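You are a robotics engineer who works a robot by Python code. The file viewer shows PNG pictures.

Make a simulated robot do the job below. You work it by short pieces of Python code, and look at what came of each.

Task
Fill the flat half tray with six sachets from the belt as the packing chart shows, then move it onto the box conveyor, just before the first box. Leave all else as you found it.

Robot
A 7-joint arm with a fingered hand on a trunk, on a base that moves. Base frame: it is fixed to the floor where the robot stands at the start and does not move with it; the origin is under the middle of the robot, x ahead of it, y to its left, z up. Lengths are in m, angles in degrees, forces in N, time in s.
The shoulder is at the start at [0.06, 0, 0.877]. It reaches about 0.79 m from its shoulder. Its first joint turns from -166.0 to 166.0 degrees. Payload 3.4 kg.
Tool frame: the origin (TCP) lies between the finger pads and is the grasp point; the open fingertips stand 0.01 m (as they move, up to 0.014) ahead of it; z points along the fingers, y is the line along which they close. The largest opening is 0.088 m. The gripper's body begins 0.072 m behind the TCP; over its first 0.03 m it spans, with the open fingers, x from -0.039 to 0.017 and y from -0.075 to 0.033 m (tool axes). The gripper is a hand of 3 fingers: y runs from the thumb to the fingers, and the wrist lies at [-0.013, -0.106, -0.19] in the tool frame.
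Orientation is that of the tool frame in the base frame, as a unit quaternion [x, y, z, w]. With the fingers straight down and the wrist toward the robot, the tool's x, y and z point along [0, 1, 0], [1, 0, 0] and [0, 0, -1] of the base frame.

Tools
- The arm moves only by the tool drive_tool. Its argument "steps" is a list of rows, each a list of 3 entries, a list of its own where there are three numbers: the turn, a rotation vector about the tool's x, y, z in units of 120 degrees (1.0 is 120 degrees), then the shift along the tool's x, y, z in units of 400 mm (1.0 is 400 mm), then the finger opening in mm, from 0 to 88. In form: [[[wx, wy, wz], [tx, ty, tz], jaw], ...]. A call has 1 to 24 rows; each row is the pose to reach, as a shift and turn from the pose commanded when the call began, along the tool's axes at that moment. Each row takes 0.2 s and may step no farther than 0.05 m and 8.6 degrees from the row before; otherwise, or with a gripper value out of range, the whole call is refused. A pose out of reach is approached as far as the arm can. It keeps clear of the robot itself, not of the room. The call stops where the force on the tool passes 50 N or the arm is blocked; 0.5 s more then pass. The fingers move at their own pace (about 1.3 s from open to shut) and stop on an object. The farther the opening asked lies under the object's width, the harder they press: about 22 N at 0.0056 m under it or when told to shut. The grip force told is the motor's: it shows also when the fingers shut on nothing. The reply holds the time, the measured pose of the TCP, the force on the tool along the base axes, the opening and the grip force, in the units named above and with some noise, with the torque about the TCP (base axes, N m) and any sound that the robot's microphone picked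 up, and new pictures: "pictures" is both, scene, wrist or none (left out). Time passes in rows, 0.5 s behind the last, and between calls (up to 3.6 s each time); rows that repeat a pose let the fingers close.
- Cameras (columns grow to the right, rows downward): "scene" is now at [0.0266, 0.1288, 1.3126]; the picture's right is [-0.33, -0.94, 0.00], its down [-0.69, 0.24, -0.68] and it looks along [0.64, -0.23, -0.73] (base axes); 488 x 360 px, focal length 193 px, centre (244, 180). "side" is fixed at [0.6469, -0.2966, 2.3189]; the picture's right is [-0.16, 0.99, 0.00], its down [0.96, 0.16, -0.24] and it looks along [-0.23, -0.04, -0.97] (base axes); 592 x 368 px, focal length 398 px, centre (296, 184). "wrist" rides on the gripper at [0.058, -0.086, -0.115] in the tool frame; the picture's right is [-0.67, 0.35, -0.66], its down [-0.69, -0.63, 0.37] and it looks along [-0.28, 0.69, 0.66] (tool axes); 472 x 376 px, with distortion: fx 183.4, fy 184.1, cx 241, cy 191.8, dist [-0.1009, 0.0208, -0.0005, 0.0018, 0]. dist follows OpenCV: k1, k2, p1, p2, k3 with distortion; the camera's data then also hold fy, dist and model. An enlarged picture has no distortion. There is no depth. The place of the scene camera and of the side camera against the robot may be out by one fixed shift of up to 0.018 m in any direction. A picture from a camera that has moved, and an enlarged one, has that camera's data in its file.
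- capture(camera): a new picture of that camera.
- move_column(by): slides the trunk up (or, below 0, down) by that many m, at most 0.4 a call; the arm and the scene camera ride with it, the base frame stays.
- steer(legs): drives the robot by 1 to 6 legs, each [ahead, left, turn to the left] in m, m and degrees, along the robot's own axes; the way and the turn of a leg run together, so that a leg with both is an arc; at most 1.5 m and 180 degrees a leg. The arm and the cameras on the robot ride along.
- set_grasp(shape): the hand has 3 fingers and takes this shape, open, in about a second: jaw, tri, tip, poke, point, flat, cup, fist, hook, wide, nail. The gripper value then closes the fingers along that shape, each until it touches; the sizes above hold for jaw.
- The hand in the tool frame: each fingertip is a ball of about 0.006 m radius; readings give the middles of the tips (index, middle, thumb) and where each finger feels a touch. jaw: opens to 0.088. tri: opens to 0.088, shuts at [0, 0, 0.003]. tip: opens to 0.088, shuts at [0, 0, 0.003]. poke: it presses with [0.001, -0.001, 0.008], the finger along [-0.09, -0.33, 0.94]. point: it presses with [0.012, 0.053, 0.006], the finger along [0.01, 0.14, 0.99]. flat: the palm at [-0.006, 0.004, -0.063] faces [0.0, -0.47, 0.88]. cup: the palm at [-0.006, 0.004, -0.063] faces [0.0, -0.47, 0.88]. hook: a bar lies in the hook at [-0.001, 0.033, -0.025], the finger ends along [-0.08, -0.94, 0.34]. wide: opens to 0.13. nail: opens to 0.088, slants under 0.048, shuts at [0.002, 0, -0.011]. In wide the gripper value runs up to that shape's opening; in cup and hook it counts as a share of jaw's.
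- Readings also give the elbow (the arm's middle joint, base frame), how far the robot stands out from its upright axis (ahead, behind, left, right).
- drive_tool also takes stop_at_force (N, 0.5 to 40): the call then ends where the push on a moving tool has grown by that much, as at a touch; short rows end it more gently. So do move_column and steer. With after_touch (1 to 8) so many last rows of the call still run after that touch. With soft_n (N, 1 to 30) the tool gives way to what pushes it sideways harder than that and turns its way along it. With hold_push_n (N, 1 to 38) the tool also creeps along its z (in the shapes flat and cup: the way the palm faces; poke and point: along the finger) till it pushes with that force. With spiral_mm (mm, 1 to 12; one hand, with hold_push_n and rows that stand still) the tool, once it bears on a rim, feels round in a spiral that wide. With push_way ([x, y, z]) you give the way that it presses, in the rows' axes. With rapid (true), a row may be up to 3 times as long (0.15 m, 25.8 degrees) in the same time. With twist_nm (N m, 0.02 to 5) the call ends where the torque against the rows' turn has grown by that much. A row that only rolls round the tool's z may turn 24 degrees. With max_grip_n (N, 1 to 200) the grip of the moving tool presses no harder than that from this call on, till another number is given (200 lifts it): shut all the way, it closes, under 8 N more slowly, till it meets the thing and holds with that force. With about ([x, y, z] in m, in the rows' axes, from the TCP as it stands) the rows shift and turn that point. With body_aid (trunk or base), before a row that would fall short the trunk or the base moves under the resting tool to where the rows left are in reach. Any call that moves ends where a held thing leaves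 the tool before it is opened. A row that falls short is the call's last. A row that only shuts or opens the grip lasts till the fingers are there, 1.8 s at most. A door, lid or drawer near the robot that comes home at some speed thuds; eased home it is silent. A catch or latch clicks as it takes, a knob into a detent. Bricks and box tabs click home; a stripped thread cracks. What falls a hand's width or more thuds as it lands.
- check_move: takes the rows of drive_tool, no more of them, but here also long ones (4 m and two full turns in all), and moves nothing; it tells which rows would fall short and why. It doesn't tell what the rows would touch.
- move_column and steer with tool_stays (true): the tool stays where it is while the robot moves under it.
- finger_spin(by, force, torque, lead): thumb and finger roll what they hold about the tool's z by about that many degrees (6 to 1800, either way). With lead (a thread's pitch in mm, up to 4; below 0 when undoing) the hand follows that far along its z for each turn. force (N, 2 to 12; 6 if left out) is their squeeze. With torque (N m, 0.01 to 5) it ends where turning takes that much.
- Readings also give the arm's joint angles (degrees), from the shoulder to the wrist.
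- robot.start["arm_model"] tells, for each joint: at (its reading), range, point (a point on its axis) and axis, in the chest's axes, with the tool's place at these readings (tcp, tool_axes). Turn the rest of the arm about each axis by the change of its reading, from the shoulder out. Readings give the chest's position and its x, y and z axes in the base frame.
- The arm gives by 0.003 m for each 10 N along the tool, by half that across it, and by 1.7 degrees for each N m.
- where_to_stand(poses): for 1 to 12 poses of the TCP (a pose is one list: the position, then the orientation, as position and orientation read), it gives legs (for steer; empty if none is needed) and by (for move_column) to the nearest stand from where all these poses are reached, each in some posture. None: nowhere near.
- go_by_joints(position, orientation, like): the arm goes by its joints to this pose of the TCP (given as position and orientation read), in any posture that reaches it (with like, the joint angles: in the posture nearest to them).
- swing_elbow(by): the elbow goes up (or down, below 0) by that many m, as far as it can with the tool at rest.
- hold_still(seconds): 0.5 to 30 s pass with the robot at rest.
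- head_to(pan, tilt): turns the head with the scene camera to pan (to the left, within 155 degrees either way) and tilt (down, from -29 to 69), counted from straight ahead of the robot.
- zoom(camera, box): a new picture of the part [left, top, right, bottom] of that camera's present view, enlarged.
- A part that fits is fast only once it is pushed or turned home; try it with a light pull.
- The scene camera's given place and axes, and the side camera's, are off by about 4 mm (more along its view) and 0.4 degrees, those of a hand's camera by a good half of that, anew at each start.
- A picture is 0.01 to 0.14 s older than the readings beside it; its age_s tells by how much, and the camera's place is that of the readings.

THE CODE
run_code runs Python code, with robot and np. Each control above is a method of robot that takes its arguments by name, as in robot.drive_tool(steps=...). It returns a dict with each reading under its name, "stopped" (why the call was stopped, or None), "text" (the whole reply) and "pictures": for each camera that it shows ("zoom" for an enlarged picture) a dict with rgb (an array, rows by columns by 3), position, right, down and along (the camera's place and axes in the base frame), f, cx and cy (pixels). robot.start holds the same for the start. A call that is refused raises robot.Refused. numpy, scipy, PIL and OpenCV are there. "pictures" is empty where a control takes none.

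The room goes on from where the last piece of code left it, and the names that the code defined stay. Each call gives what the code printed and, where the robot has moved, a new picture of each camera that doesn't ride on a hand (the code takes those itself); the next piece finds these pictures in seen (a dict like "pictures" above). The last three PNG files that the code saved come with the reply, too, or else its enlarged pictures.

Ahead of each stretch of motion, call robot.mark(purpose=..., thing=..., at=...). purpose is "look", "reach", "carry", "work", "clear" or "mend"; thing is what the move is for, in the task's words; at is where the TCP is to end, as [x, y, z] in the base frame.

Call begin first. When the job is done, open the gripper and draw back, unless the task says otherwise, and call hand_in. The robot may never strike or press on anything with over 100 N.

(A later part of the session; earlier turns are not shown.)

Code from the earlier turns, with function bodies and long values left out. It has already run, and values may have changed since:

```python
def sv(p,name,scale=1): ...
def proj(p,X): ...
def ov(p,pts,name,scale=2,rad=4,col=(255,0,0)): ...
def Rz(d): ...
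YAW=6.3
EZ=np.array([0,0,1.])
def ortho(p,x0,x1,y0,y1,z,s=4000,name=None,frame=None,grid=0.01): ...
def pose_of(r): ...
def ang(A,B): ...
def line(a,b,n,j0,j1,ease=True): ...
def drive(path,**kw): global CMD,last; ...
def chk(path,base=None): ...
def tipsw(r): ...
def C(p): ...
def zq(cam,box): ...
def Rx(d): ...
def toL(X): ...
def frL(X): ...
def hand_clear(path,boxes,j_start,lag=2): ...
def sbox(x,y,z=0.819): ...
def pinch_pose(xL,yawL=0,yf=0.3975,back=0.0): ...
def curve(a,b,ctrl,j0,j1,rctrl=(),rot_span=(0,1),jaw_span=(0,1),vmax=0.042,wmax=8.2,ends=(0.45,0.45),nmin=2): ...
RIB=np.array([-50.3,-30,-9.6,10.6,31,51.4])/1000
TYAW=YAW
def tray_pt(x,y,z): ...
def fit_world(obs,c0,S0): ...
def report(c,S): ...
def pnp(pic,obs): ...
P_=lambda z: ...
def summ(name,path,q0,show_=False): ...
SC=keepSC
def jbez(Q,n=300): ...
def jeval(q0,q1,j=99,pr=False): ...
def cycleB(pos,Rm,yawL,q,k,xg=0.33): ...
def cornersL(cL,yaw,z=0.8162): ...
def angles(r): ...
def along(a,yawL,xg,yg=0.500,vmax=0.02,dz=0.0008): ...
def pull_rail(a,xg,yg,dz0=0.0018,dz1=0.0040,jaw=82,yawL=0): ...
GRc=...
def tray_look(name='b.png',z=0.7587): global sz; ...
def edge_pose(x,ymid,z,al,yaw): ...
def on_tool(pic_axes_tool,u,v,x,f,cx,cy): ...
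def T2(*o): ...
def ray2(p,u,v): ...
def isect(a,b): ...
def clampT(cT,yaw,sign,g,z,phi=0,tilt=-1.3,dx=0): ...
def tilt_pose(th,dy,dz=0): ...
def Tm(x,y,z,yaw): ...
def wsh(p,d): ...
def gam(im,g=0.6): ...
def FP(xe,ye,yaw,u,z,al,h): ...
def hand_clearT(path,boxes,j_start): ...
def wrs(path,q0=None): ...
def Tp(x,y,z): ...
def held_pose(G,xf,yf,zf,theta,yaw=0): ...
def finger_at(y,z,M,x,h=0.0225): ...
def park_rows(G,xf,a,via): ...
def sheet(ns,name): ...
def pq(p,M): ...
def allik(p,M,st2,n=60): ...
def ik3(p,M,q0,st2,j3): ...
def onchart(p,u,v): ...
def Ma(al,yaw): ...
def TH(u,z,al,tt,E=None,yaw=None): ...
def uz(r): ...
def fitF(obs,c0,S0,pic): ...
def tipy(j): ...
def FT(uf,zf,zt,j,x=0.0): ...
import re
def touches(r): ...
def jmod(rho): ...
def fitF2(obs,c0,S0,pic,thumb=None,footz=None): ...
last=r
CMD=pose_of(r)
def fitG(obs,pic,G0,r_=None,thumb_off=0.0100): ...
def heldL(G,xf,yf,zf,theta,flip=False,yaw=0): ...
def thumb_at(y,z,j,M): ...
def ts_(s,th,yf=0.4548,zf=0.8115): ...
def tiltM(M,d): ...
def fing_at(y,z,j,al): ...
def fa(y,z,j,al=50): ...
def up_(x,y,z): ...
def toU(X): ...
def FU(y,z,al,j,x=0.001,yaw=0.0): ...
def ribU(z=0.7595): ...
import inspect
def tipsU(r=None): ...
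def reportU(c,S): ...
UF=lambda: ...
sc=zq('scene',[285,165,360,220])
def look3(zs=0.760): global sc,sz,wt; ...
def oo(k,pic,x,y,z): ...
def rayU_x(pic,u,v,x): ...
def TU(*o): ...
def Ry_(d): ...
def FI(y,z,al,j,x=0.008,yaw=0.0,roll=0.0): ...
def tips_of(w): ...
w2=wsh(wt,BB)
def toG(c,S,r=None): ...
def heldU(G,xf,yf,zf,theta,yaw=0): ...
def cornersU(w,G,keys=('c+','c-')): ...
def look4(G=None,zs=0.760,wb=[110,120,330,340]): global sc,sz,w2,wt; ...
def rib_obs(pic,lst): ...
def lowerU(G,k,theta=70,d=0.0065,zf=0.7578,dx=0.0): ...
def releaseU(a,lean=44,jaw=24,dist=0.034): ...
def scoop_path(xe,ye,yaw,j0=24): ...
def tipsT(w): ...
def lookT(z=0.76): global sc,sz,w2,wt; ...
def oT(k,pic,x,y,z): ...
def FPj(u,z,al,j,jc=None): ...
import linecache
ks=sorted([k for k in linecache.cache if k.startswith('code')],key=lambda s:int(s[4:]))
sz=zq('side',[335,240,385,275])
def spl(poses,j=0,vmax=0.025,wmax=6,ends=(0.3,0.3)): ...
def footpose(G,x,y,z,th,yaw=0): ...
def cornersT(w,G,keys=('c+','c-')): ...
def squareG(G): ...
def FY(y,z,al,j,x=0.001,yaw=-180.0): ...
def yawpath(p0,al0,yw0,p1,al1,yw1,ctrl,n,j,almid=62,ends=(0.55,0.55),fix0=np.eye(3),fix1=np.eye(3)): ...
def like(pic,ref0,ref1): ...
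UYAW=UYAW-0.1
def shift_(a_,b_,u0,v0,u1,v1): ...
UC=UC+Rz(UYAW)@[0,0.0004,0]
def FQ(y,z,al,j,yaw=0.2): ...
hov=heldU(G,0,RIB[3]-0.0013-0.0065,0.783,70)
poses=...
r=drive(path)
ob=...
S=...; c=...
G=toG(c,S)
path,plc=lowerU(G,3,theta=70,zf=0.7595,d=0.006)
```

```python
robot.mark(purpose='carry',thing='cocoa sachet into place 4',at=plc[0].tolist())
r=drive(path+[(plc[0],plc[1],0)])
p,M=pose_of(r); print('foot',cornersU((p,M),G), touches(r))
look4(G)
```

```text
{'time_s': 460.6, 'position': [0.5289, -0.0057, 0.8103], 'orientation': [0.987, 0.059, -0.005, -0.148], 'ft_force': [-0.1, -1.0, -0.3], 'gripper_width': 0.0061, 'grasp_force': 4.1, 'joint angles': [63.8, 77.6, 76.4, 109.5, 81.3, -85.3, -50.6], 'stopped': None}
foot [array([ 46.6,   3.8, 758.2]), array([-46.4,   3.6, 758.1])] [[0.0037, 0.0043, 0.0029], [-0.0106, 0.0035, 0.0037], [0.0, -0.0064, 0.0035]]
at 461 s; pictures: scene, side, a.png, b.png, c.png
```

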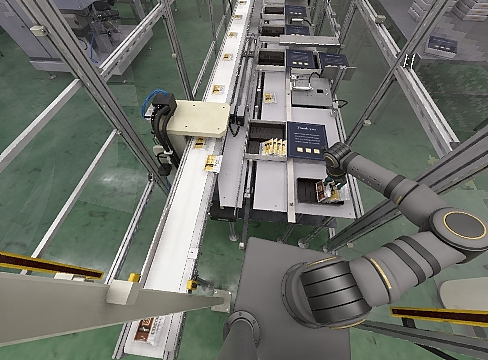

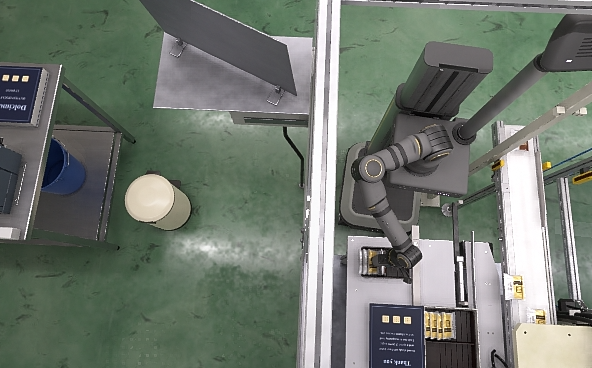

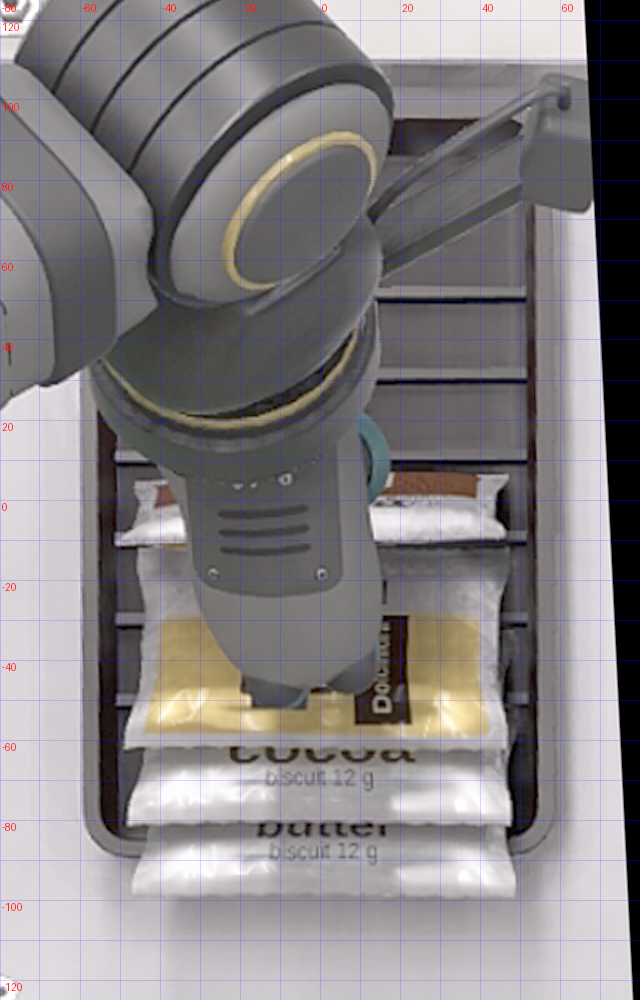

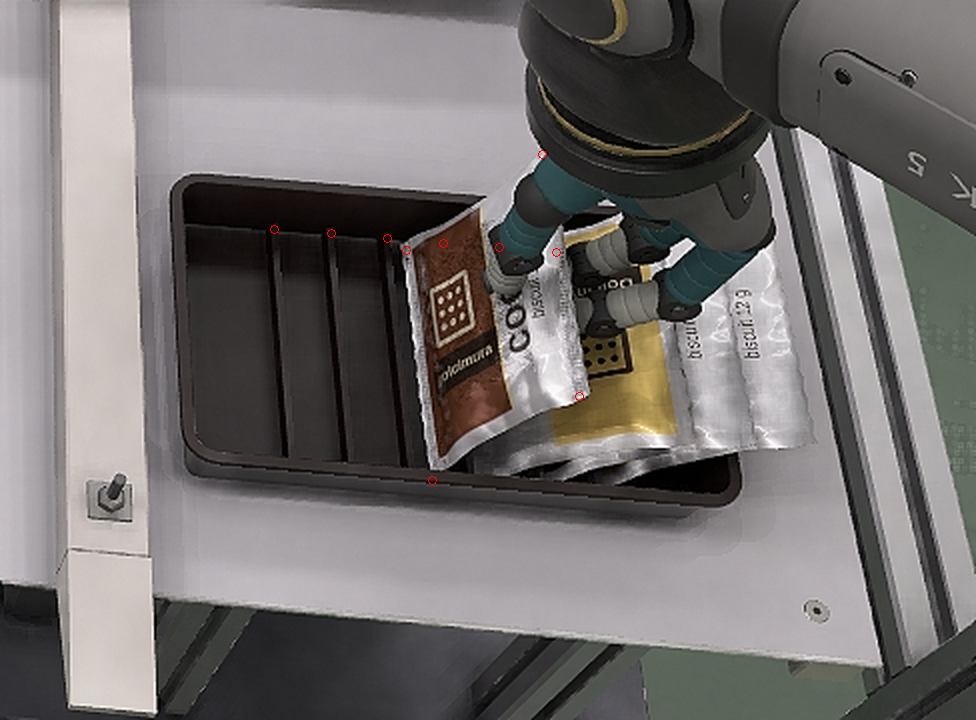

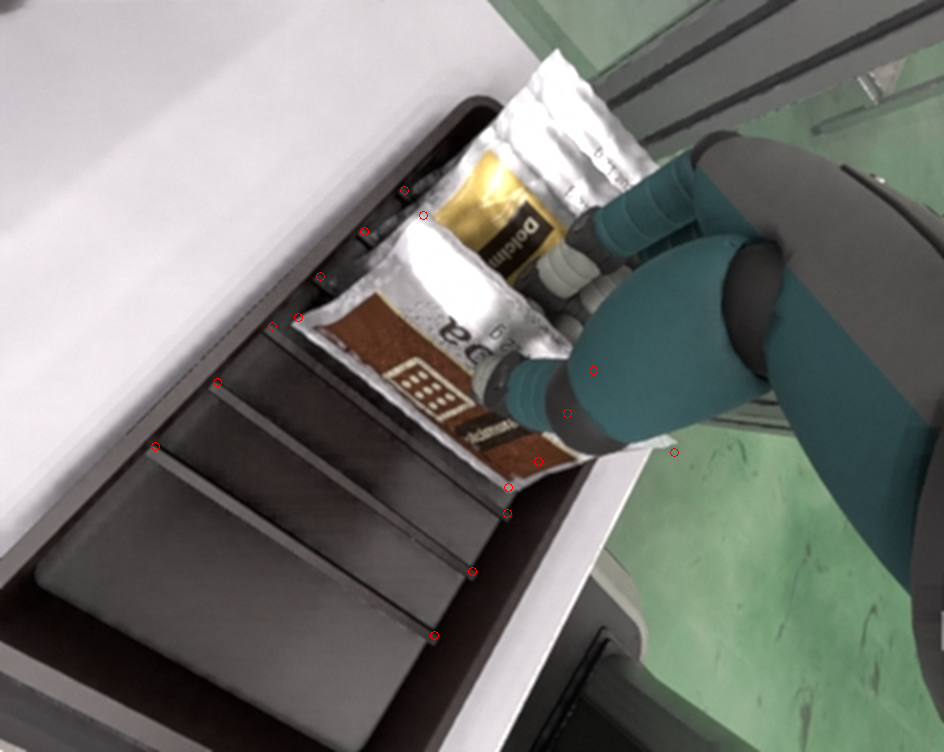

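```python
ob=[oo('c+',sz,47,6.7,.76),oo('c-',sz,-46.7,4.7,.76),oo('w-',sz,-51.7,-11,.76),oo('w+',sz,47,-10,.76),('c+',sc,402,243),('c-',sc,434,471),('w-',sc,590,397)]
c,S=fit_world(ob,up_(0,-0.01,0.795),Rz(UYAW)@Rx(-70)); reportU(c,S)
c,S=fit_world(ob+[('c+',w2,292,325),('c-',w2,511,490),('w+',w2,420,213),('w-',w2,676,443)],up_(0,-0.01,0.795),Rz(UYAW)@Rx(-70)); reportU(c,S); G=toG(c,S)
```

```text
res [-0.3  0.4  0.1  1.1 -0.1  0.2  0.6 -1.3  0.2  0.3 -0.9  1.4  0.9 -1.3]
c+ [ 47.4   6.1 761.7]
c- [-45.6   4.6 761.1]
w+ [ 47.5 -23.5 828.4]
w- [-45.5 -24.9 827.9]
tilt 66.2
res [-0.   0.1 -0.2  0.9  0.3  0.4  1.6 -1.1 -0.6  1.  -0.9  1.9  0.2 -1.3 -0.  -0.8 -0.7  0.   1.3 -1.2  0.9 -0.8]
c+ [ 47.1   6.5 760.7]
c- [-45.8   4.4 760.4]
w+ [ 47.6 -22.4 827.7]
w- [-45.4 -24.5 827.5]
tilt 66.7
G [-2.1 -2.9 19.8] angle -6.3 x axis [ 1.    -0.013  0.009]
at 461 s; pictures: none, as the robot has not moved
```

```python
a=(CMD[0]+Rz(UYAW)@[-0.0007,-0.003,-0.0022],CMD[1])
path=[(*a,0),(*a,0)]+releaseU(a,lean=42,jaw=23,dist=0.027)
robot.mark(purpose='clear',thing='cocoa sachet in place 4',at=path[-1][0].tolist())
r=drive(path)
print(touches(r),tipsU())
look4()
```

```text
{'time_s': 463.4, 'position': [0.5315, -0.0301, 0.8264], 'orientation': [0.987, 0.058, -0.005, -0.149], 'ft_force': [-0.1, -0.4, -0.3], 'gripper_width': 0.023, 'grasp_force': 0.1, 'joint angles': [67.0, 75.7, 78.1, 108.6, 83.1, -85.1, -55.0], 'stopped': None}
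[None, None, None] [array([  7.8, -58.8, 820.6]), array([ -7.2, -56.9, 819. ]), array([  3.1, -24.8, 831.9])]
at 464 s; pictures: scene, side, a.png, b.png, c.png
```

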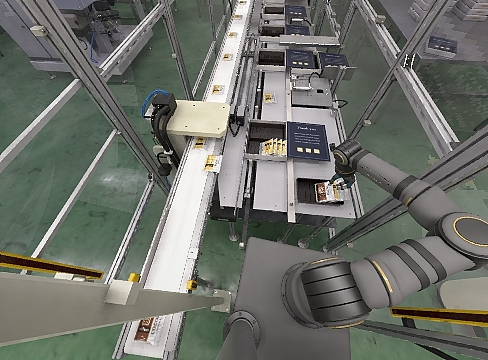

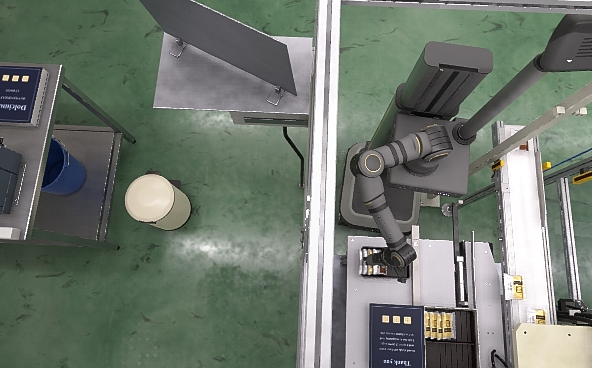

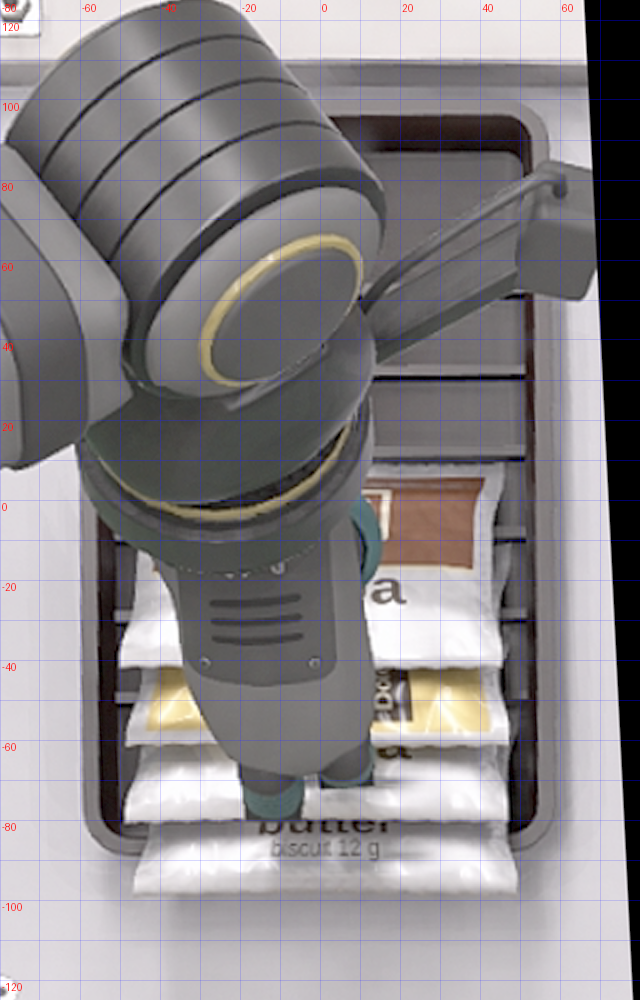

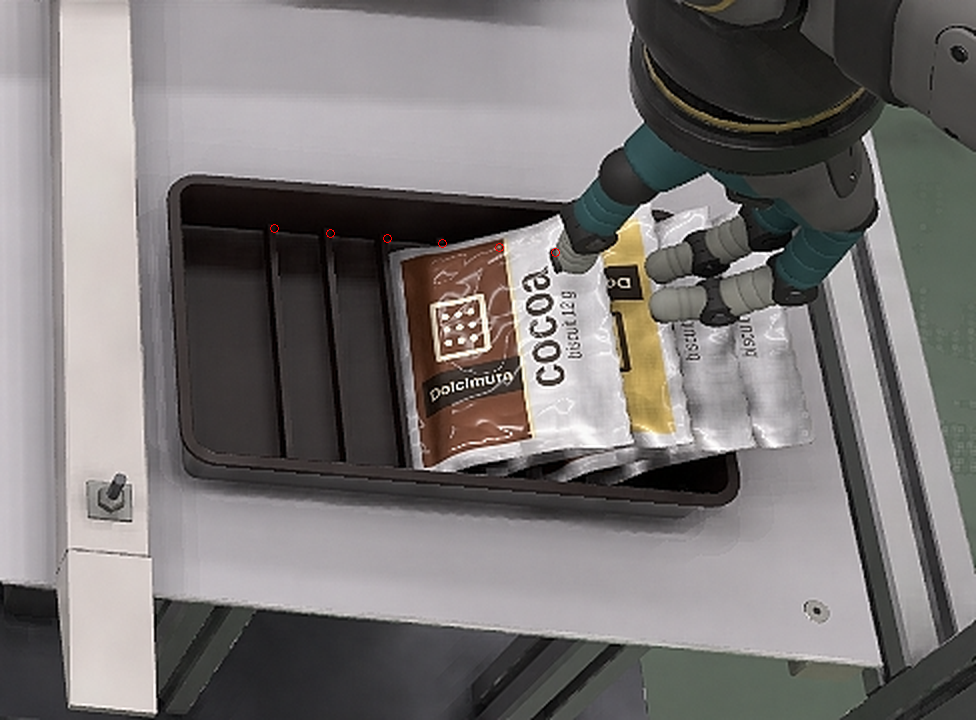

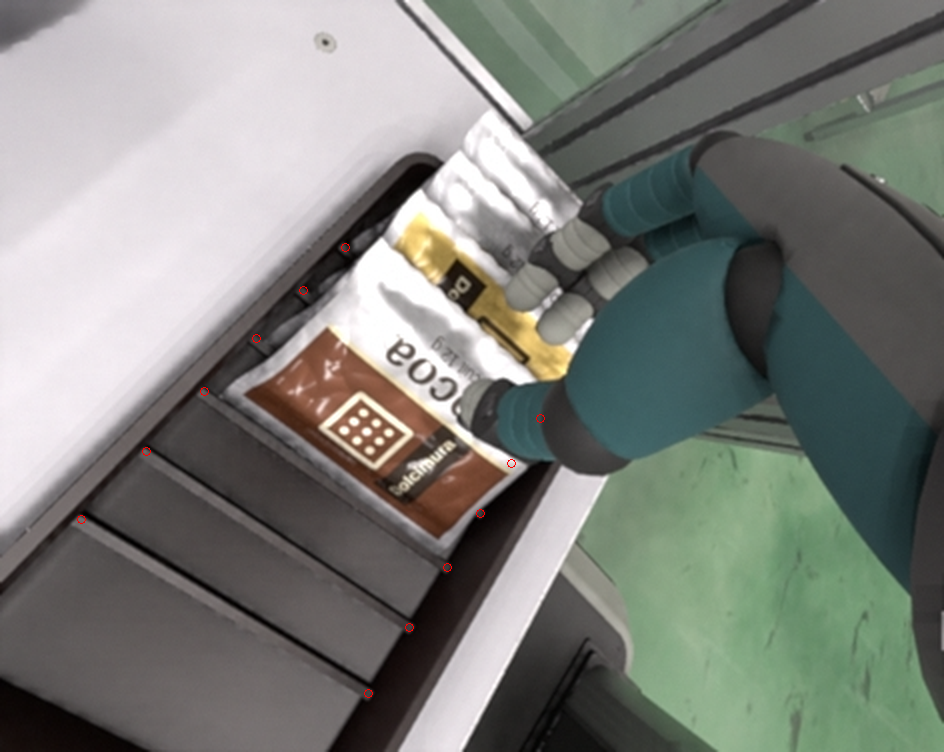

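```python
UC=UC+Rz(UYAW)@[-0.0002,0.0007,0]
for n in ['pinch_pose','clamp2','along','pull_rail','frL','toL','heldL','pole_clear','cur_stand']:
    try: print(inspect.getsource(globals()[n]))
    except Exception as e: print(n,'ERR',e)
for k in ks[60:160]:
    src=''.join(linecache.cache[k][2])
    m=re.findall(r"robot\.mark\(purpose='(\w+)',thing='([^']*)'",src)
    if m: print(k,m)
s6=zq('side',[480,255,552,315]); ortho(s6,0.52,0.66,0.36,0.48,0.819,s=6000,name='a.png',frame=(np.zeros(3),np.array([frL([1,0,0])-frL([0,0,0]),frL([0,1,0])-frL([0,0,0]),EZ]).T))
print(frL([0,0,0]))
```

```text
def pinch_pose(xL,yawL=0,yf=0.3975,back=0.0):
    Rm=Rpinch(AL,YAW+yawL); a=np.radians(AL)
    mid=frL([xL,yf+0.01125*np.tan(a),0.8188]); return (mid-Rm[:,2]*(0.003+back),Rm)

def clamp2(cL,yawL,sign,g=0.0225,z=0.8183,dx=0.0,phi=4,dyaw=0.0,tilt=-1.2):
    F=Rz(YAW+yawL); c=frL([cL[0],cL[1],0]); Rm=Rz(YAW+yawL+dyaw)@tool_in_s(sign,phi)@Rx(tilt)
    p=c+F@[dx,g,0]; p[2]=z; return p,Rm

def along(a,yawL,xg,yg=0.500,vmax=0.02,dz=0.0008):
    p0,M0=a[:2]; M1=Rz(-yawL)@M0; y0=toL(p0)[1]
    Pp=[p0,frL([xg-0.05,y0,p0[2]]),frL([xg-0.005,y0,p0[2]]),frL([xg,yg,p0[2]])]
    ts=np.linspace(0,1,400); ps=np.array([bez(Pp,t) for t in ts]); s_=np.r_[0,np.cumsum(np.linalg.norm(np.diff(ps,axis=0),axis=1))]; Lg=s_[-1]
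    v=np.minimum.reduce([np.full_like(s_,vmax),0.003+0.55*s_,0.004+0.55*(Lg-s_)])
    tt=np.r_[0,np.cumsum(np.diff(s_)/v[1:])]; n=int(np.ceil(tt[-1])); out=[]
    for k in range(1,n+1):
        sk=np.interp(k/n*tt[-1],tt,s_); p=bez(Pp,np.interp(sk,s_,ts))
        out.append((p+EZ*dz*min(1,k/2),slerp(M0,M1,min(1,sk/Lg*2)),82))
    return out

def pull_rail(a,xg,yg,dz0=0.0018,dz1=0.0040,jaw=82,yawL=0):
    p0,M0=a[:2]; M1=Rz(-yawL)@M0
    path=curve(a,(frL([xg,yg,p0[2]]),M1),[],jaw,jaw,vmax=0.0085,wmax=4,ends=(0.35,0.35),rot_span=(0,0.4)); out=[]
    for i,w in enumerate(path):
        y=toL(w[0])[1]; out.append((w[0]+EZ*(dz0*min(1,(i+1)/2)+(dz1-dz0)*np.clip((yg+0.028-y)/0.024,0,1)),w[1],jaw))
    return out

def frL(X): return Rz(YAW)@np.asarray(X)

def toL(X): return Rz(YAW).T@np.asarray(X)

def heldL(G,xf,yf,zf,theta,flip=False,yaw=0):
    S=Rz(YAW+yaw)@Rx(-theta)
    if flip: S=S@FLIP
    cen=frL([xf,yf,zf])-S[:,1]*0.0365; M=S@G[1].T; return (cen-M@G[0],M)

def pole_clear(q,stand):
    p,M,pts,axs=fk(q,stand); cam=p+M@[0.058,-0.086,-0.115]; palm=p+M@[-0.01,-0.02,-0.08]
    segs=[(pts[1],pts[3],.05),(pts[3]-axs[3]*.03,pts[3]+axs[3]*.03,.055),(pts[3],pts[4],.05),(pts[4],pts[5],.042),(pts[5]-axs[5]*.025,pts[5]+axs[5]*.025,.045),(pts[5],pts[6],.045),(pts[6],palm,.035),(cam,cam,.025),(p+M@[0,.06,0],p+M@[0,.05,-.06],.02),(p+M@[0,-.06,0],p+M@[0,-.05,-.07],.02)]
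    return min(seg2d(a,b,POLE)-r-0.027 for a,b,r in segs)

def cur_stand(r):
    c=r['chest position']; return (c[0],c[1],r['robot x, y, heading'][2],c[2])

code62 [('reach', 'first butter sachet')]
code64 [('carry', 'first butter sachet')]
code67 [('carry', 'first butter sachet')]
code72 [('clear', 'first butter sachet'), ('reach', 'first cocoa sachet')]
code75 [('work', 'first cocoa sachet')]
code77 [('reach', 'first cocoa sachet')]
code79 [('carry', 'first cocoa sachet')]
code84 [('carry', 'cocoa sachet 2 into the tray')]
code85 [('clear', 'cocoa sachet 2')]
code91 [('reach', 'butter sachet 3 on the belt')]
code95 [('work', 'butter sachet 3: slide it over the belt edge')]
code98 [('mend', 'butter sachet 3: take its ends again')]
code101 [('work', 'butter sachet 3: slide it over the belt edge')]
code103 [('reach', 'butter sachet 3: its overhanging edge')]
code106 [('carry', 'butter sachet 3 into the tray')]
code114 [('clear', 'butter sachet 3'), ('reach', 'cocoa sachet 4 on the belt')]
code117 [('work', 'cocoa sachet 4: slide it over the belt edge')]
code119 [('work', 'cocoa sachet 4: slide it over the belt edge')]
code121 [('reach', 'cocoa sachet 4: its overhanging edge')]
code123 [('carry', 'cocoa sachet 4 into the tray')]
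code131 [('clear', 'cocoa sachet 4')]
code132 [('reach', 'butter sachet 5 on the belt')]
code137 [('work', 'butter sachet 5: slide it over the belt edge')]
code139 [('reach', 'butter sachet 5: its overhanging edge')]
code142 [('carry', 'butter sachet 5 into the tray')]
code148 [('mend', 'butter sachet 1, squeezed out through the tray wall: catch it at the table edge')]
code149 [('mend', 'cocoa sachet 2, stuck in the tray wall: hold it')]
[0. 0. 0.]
at 464 s; pictures: a.png
```

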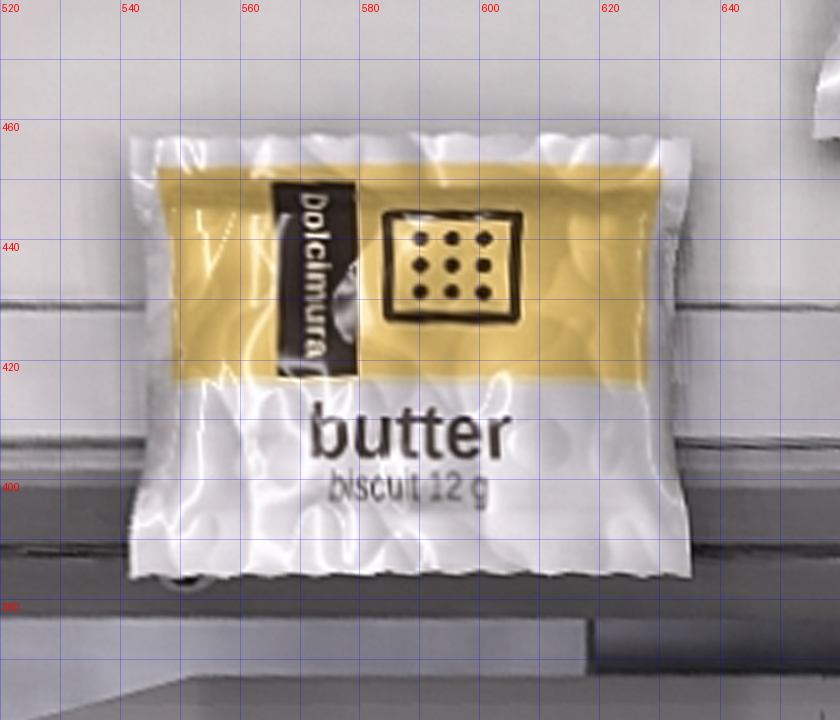

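```python
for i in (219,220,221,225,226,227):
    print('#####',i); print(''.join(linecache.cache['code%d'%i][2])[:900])
xL=0.5885
pre=pinch_pose(xL+0.002,0,yf=0.3965,back=0.030); pin=pinch_pose(xL+0.002,0,yf=0.3965)
sw=curve(CMD,pre,[CMD[0]+[0.005,0.02,0.07],frL([xL,0.30,0.885])],38,38,vmax=0.045,wmax=6,ends=(0.35,0.35))
for w in sw: print((toL(w[0])*1000).round(0),round(np.degrees(np.arcsin(-w[1][2,2]))))
print(chk(sw)); qs=summ('sw',sw+line(pre,pin,4,38,38),last['joint angles'])
print(hand_clear(sw+line(pre,pin,4,38,38),[sbox(0.5885,0.4205)],23))
```

```text
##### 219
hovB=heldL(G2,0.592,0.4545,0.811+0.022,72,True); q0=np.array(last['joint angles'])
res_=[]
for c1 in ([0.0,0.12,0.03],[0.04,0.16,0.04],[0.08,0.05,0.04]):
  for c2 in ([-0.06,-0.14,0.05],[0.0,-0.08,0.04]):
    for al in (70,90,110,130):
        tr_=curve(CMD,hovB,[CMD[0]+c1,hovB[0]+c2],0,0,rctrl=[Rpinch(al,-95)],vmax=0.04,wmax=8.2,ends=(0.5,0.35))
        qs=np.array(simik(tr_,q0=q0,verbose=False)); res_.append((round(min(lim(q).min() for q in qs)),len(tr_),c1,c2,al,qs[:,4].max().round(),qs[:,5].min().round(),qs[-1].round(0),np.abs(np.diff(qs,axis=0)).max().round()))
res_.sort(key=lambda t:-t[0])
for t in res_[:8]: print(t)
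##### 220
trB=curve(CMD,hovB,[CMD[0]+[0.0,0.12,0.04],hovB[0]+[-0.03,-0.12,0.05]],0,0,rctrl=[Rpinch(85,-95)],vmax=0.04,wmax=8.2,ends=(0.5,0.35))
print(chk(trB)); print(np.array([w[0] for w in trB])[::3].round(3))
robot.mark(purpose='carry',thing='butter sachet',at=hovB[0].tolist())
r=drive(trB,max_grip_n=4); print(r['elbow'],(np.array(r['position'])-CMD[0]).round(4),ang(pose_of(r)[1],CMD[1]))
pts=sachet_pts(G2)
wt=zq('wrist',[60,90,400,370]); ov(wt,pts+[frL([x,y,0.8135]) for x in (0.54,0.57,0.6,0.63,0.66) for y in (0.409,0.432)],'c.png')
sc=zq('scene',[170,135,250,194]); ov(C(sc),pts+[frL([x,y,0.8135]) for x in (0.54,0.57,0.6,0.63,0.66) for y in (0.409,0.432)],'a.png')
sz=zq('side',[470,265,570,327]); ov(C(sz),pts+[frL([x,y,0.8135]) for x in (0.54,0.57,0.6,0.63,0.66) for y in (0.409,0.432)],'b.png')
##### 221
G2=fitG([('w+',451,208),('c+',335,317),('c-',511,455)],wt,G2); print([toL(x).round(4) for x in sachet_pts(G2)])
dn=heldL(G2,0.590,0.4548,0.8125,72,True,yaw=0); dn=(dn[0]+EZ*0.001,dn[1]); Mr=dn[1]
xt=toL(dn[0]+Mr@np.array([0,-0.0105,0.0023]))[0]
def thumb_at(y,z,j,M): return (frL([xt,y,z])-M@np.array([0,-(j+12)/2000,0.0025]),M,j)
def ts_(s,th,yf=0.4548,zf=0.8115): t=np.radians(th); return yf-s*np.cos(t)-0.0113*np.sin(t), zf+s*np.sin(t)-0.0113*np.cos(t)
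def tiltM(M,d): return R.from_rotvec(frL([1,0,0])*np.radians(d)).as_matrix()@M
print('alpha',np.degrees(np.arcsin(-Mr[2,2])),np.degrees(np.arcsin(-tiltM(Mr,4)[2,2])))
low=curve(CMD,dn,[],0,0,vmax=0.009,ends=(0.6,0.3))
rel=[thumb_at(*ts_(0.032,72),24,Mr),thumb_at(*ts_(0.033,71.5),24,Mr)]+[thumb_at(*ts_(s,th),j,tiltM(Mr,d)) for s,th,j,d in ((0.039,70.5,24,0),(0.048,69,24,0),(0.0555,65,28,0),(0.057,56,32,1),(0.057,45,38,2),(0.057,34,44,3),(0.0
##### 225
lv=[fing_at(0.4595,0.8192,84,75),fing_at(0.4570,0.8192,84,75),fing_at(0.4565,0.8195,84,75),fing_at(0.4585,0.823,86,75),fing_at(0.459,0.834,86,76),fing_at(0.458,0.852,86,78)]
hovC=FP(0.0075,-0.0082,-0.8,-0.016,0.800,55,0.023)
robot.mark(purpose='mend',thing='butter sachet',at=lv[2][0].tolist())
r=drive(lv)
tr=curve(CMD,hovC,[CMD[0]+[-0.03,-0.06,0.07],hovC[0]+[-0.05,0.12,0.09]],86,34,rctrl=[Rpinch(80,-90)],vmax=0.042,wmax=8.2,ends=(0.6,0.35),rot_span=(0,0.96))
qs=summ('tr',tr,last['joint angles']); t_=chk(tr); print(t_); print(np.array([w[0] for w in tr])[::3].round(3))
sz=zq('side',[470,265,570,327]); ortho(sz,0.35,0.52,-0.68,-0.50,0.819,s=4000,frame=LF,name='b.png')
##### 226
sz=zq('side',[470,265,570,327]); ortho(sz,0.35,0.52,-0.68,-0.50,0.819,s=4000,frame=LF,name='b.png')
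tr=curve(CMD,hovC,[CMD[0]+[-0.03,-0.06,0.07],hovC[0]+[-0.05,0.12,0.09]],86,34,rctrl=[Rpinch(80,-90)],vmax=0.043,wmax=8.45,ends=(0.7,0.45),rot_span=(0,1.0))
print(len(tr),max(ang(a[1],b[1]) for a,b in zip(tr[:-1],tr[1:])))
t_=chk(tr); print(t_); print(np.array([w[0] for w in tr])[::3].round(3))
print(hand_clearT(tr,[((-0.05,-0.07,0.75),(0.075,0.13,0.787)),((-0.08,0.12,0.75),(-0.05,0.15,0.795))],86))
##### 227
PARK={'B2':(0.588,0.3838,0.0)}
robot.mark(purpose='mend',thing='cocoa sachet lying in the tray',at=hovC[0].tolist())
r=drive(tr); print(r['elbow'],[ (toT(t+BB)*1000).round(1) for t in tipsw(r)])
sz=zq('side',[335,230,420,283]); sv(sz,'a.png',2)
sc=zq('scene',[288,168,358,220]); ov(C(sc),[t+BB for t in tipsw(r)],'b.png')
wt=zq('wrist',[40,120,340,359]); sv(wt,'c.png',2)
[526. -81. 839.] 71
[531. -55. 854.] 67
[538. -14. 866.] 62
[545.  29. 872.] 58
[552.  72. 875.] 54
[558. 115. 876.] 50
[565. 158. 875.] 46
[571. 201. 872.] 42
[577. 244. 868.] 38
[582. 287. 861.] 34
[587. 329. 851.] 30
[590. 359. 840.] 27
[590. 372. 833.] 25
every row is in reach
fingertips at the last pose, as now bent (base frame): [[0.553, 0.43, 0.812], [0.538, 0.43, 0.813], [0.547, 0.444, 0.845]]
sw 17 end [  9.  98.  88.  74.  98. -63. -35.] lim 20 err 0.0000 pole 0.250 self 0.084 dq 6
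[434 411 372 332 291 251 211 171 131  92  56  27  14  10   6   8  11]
at 464 s; pictures: scene, side
```

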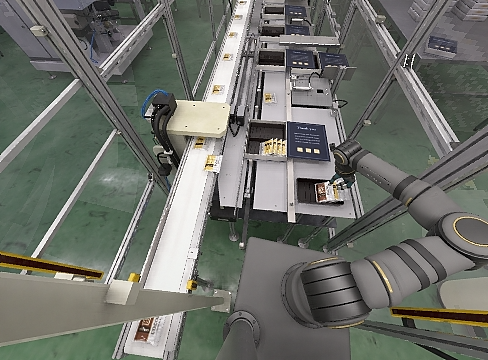

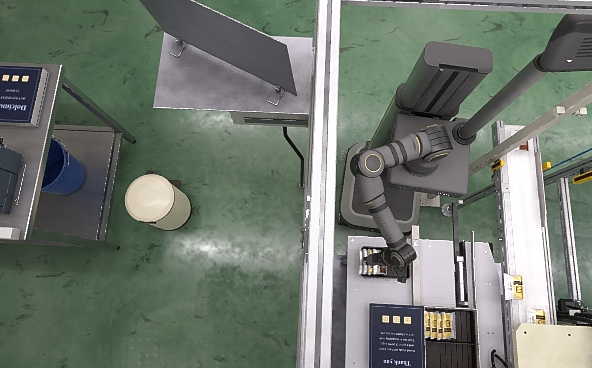

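```python
robot.mark(purpose='reach',thing='butter sachet for place 5',at=pin[0].tolist())
r=drive(sw)
o_=toL(np.array(r['position']))-toL(CMD[0]); print('off L',(o_*1000).round(1),'ang',ang(CMD[1],pose_of(r)[1]))
print('tips L',[ (toL(t)*1000).round(1) for t in tipsw(r)])
LL=(np.zeros(3),Rz(YAW))
B2c=[frL([0.5885+a_*0.0465,0.4205+b_*0.0365,0.8193]) for a_ in (-1,1) for b_ in (-1,1)]
wt=zq('wrist',[100,110,340,340]); ov(wt,B2c+list(tipsw(last)),'c.png')
sc=zq('scene',[190,135,260,187]); ov(C(sc),B2c+list(tipsw(last)),'b.png')
szb=zq('side',[345,235,425,282]); gam(ortho(szb,-0.07,0.07,-0.115,0.115,0.76,s=4300,frame=UF())).save('a.png')
```

```text
{'time_s': 467.5, 'position': [0.5474, 0.4339, 0.8308], 'orientation': [0.843, 0.045, -0.03, -0.535], 'ft_force': [0.2, 0.5, 0.3], 'gripper_width': 0.0374, 'grasp_force': 0.1, 'joint angles': [14.6, 97.4, 89.5, 78.9, 98.6, -64.8, -35.4], 'stopped': None}
off L [ 1.2 -0.6 -1.9] ang 0.2566689574923025
tips L [array([597.2, 363.7, 807.1]), array([581.3, 363.3, 806.9]), array([591.9, 384. , 854.3])]
at 468 s; pictures: scene, side, c.png, b.png, a.png
```

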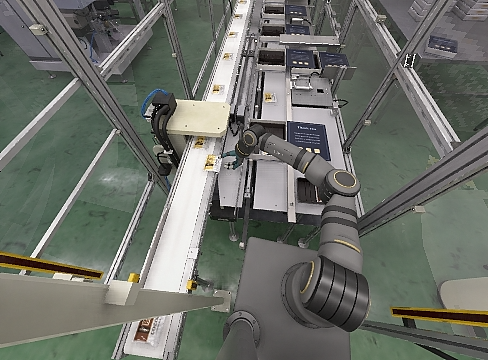

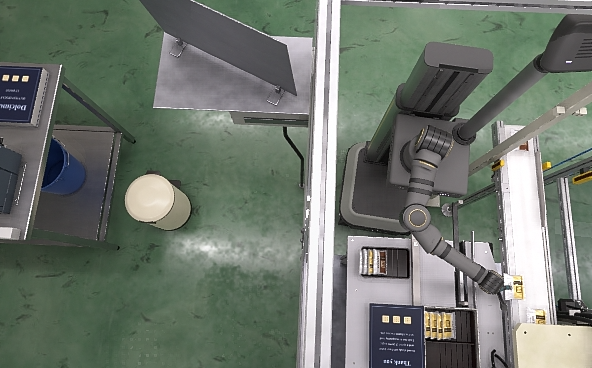

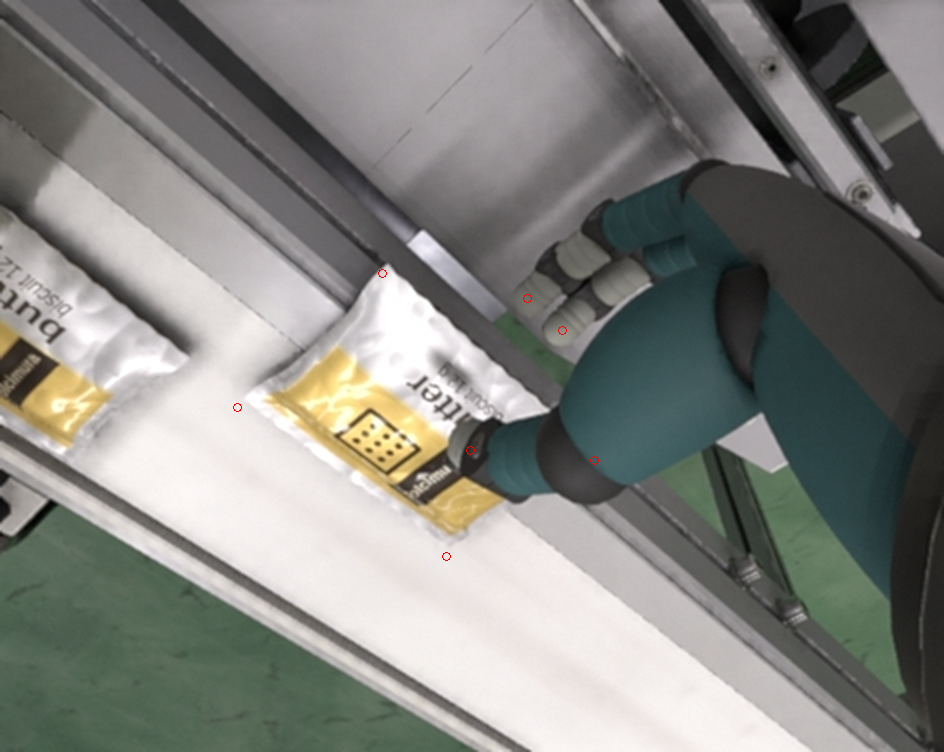

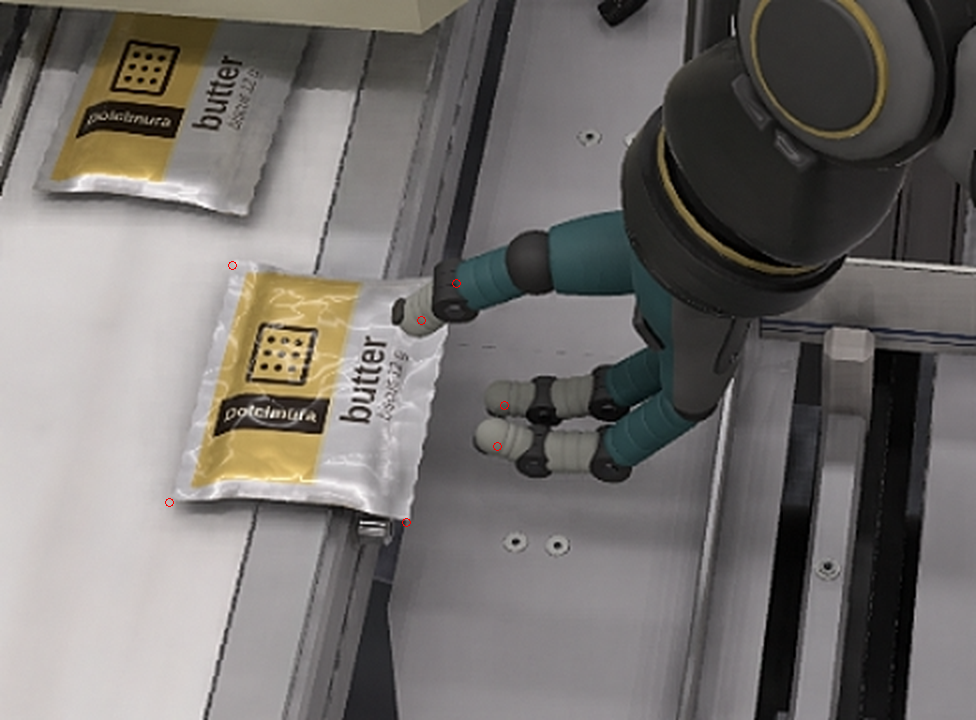

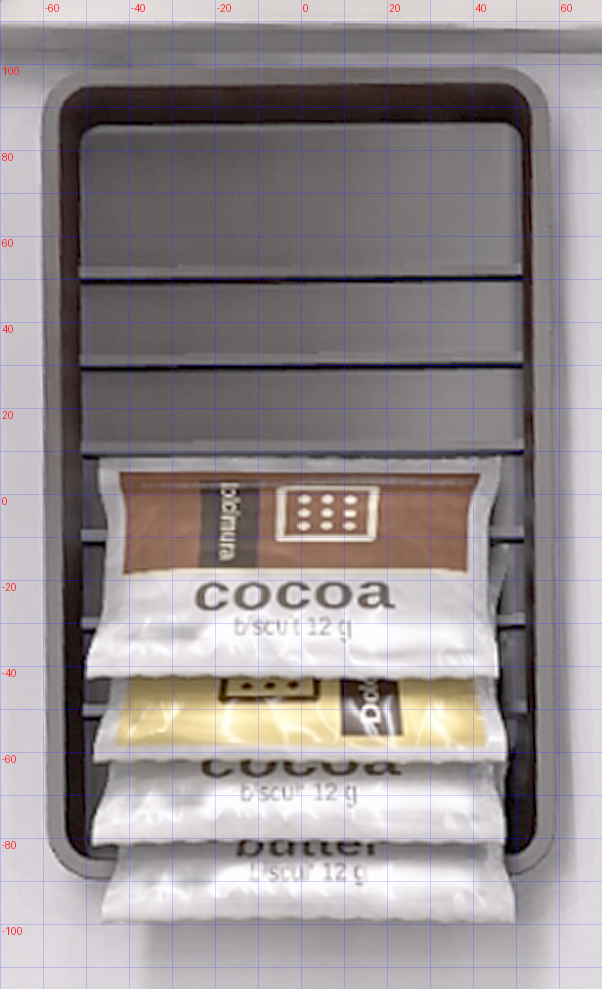

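```python
def oL(k,pic,x,y,z):
    u,v=proj(C(pic),frL([x/1000,y/1000,z]))*2; return (k,pic,u,v)
c,S=fit_world([oL('c-',s6,541.7,457.3,.819),oL('c+',s6,635.3,457,.819),oL('w-',s6,541.5,383.7,.819),oL('w+',s6,635.5,383.7,.819),('c+',sc,238,262),('c-',sc,176,501),('w-',sc,408,522)],frL([0.5885,0.4205,0.819]),Rz(YAW))
for k in SC: print(k,(toL(c+S@SC[k])*1000).round(1))
obs=[(c+S@SC[k],u,v) for k,u,v in (('w+',387,263),('c+',245,395),('c-',451,545))]
v=pnp(wt,obs); print('bias L',(toL(v[:3])*1000).round(1))
wq=wsh(wt,v[:3])
def TL(*o):
    X=T2(*o); X=X[0] if isinstance(X,tuple) else X
    return (toL(X)*1000).round(1)
print(TL((wq,527,298),(sc,500,398)),TL((wq,562,330),(sc,492,437)),TL((wq,470,448),(sc,417,314)))
```

```text
res [-0.7  0.4 -0.3 -0.1 -0.   0.3 -0.1 -0.8 -0.7 -0.2 -1.1 -0.2  0.6 -0.3]
c+ [635.2 455.4 821.5]
c- [542.2 455.8 820.6]
w+ [634.8 382.4 821.5]
w- [541.8 382.8 820.6]
shift mm [-1.2  0.4  4.9] rot [-0.02 -0.12  0.07] [ 0.8 -0.2 -0.4  0.6 -0.6 -0.4]
bias L [-1.1  0.5  4.9]
[596.4 364.4 812. ] [580.7 364.1 812.6] [591.1 384.8 858.3]
at 468 s; pictures: none, as the robot has not moved
```

```python
pin=pinch_pose(xL+0.002,0,yf=0.3957); pin=(pin[0]-EZ*0.0005,pin[1])
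path=line(CMD,pin,4,38,38)+[(*pin,0),(*pin,0)]
r=drive(path,max_grip_n=4)
print(touches(r),[ (toL(t)*1000).round(1) for t in tipsw(r)],r['gripper_width'])
wt=zq('wrist',[110,120,330,340]); sv(wt,'c.png',2)
sc=zq('scene',[190,135,260,187]); sv(sc,'b.png',2)
s6=zq('side',[480,255,552,315]); ortho(s6,0.52,0.66,0.36,0.48,0.819,s=6000,name='a.png',frame=LL)
```

```text
{'time_s': 471.0, 'position': [0.545, 0.4574, 0.8174], 'orientation': [0.844, 0.045, -0.03, -0.534], 'ft_force': [2.2, -4.6, -0.4], 'gripper_width': 0.0042, 'grasp_force': 3.7, 'joint angles': [9.3, 98.3, 88.5, 74.2, 97.9, -63.0, -35.1], 'stopped': None}
[[0.0049, 0.0035, 0.0024], [-0.0105, 0.0048, 0.0086], [-0.0004, -0.0084, 0.0047]] [array([597.1, 395.8, 810.5]), array([581.6, 394.9, 809.9]), array([591.6, 402.4, 828.1])] 0.0042
at 471 s; pictures: scene, side, c.png, b.png, a.png
```

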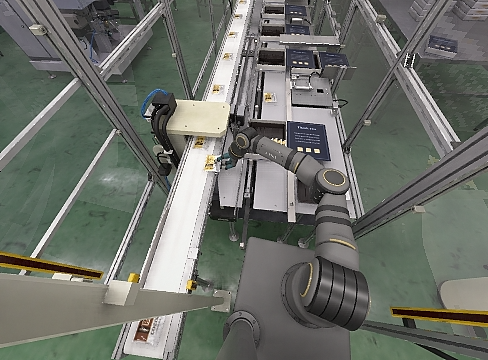

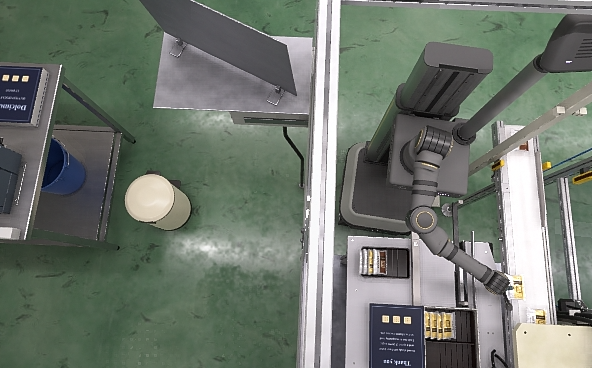

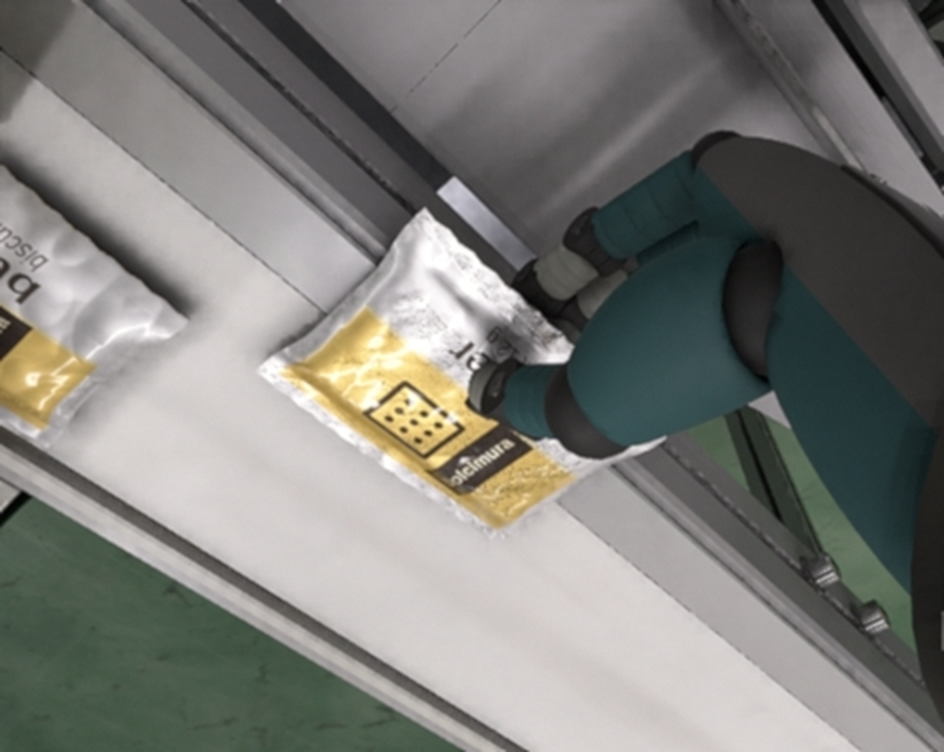

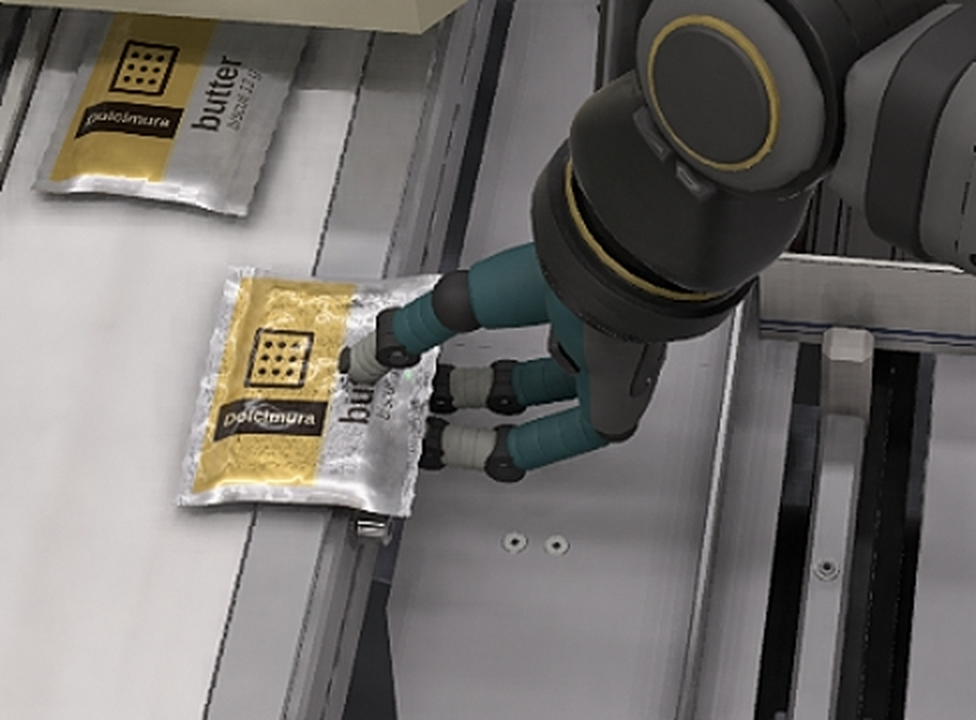

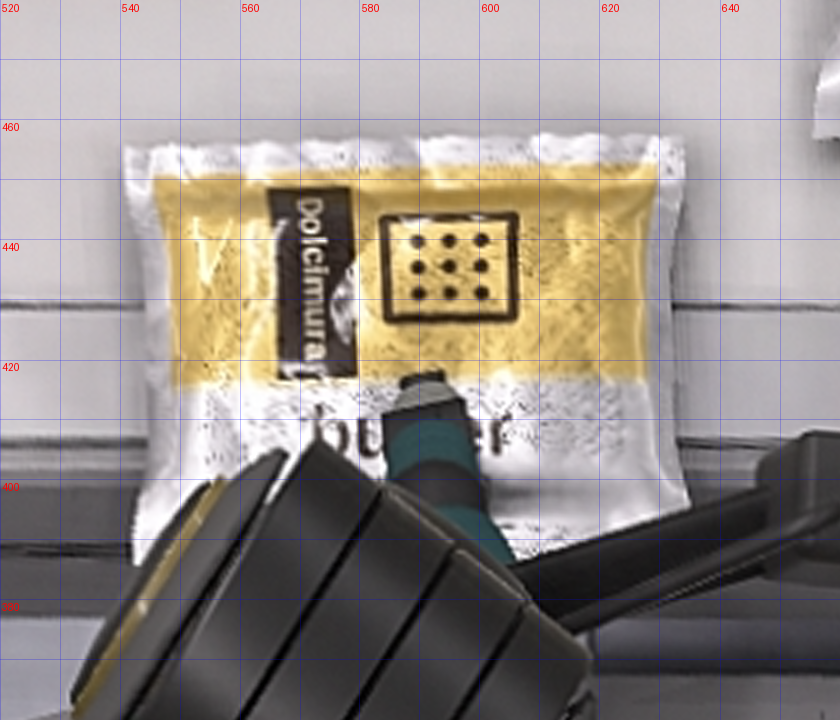

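```python
p0=CMD[0].copy(); EYL=frL([0,1,0])
up=[(p0-EYL*dy+EZ*dz,CMD[1],0) for dy,dz in ((0.002,0.002),(0.003,0.009),(0.005,0.022))]
G=(np.array([-0.002,-0.0062,0.0205]),squareG((0,GRc[1]))[1])
hov=heldU(G,0,RIB[4]-0.0013-0.0065,0.788,70)
a=up[-1][:2]; c1=a[0]+(hov[0]-a[0])*0.08; c1[2]=0.885; c2=a[0]+(hov[0]-a[0])*0.9; c2[2]=0.895
path=up+curve(a,hov,[c1,c2],0,0,vmax=0.04,wmax=6,ends=(0.5,0.25))
for w in path: print(cornersU(w,G))
print(chk(path)); summ('c',path,last['joint angles'])
robot.mark(purpose='carry',thing='butter sachet to place 5 in the tray',at=hov[0].tolist())
r=drive(path,max_grip_n=4)
print(touches(r)); look4(G)
```

```text
[array([113.4, 497.9, 810.3]), array([ 20.4, 497.9, 810.3])]
[array([113.4, 496.9, 817.3]), array([ 20.4, 496.9, 817.3])]
[array([113.4, 494.9, 830.3]), array([ 20.4, 494.9, 830.3])]
[array([111.7, 482.4, 836.1]), array([ 18.7, 482.5, 836.1])]
[array([107.4, 453.4, 841.6]), array([ 14.4, 453.5, 841.6])]
[array([101.8, 415. , 844.7]), array([  8.8, 415. , 844.7])]
[array([ 96.2, 376. , 845.7]), array([  3.2, 376. , 845.7])]
[array([ 90.5, 336.6, 845.4]), array([ -2.5, 336.7, 845.4])]
[array([ 84.8, 297. , 844. ]), array([ -8.2, 297. , 844. ])]
[array([ 79. , 257.1, 841.6]), array([-14. , 257.2, 841.6])]
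[array([ 73.3, 217.1, 838.2]), array([-19.7, 217.1, 838.2])]
[array([ 67.6, 176.9, 833.6]), array([-25.4, 176.9, 833.6])]
[array([ 61.9, 136.5, 827.6]), array([-31.1, 136.5, 827.6])]
[array([ 56.3,  96. , 819.4]), array([-36.7,  96. , 819.4])]
[array([ 50.8,  55.8, 807.4]), array([-42.2,  55.8, 807.3])]
[array([ 47.4,  30.4, 794.3]), array([-45.6,  30.4, 794.3])]
[array([ 46.5,  23.2, 788. ]), array([-46.5,  23.2, 788. ])]
every row is in reach
fingertips at the last pose, as now bent (base frame): [[0.532, 0.009, 0.833], [0.517, 0.006, 0.833], [0.525, 0.027, 0.837]]
c 17 end [ 59.  72.  78. 112.  84. -91. -45.] lim 20 err 0.0000 pole 0.250 self 0.086 dq 5
{'time_s': 475.2, 'position': [0.5257, 0.0136, 0.8373], 'orientation': [0.994, 0.054, -0.005, -0.094], 'ft_force': [-0.2, -0.7, -0.1], 'gripper_width': 0.0038, 'grasp_force': 3.9, 'joint angles': [58.3, 72.3, 77.1, 111.3, 83.7, -90.4, -44.2], 'stopped': None}
[[0.0047, 0.0014, 0.002], [-0.0104, 0.0013, 0.0041], [-0.0003, -0.0087, 0.0027]]
at 475 s; pictures: scene, side, a.png, b.png, c.png
```

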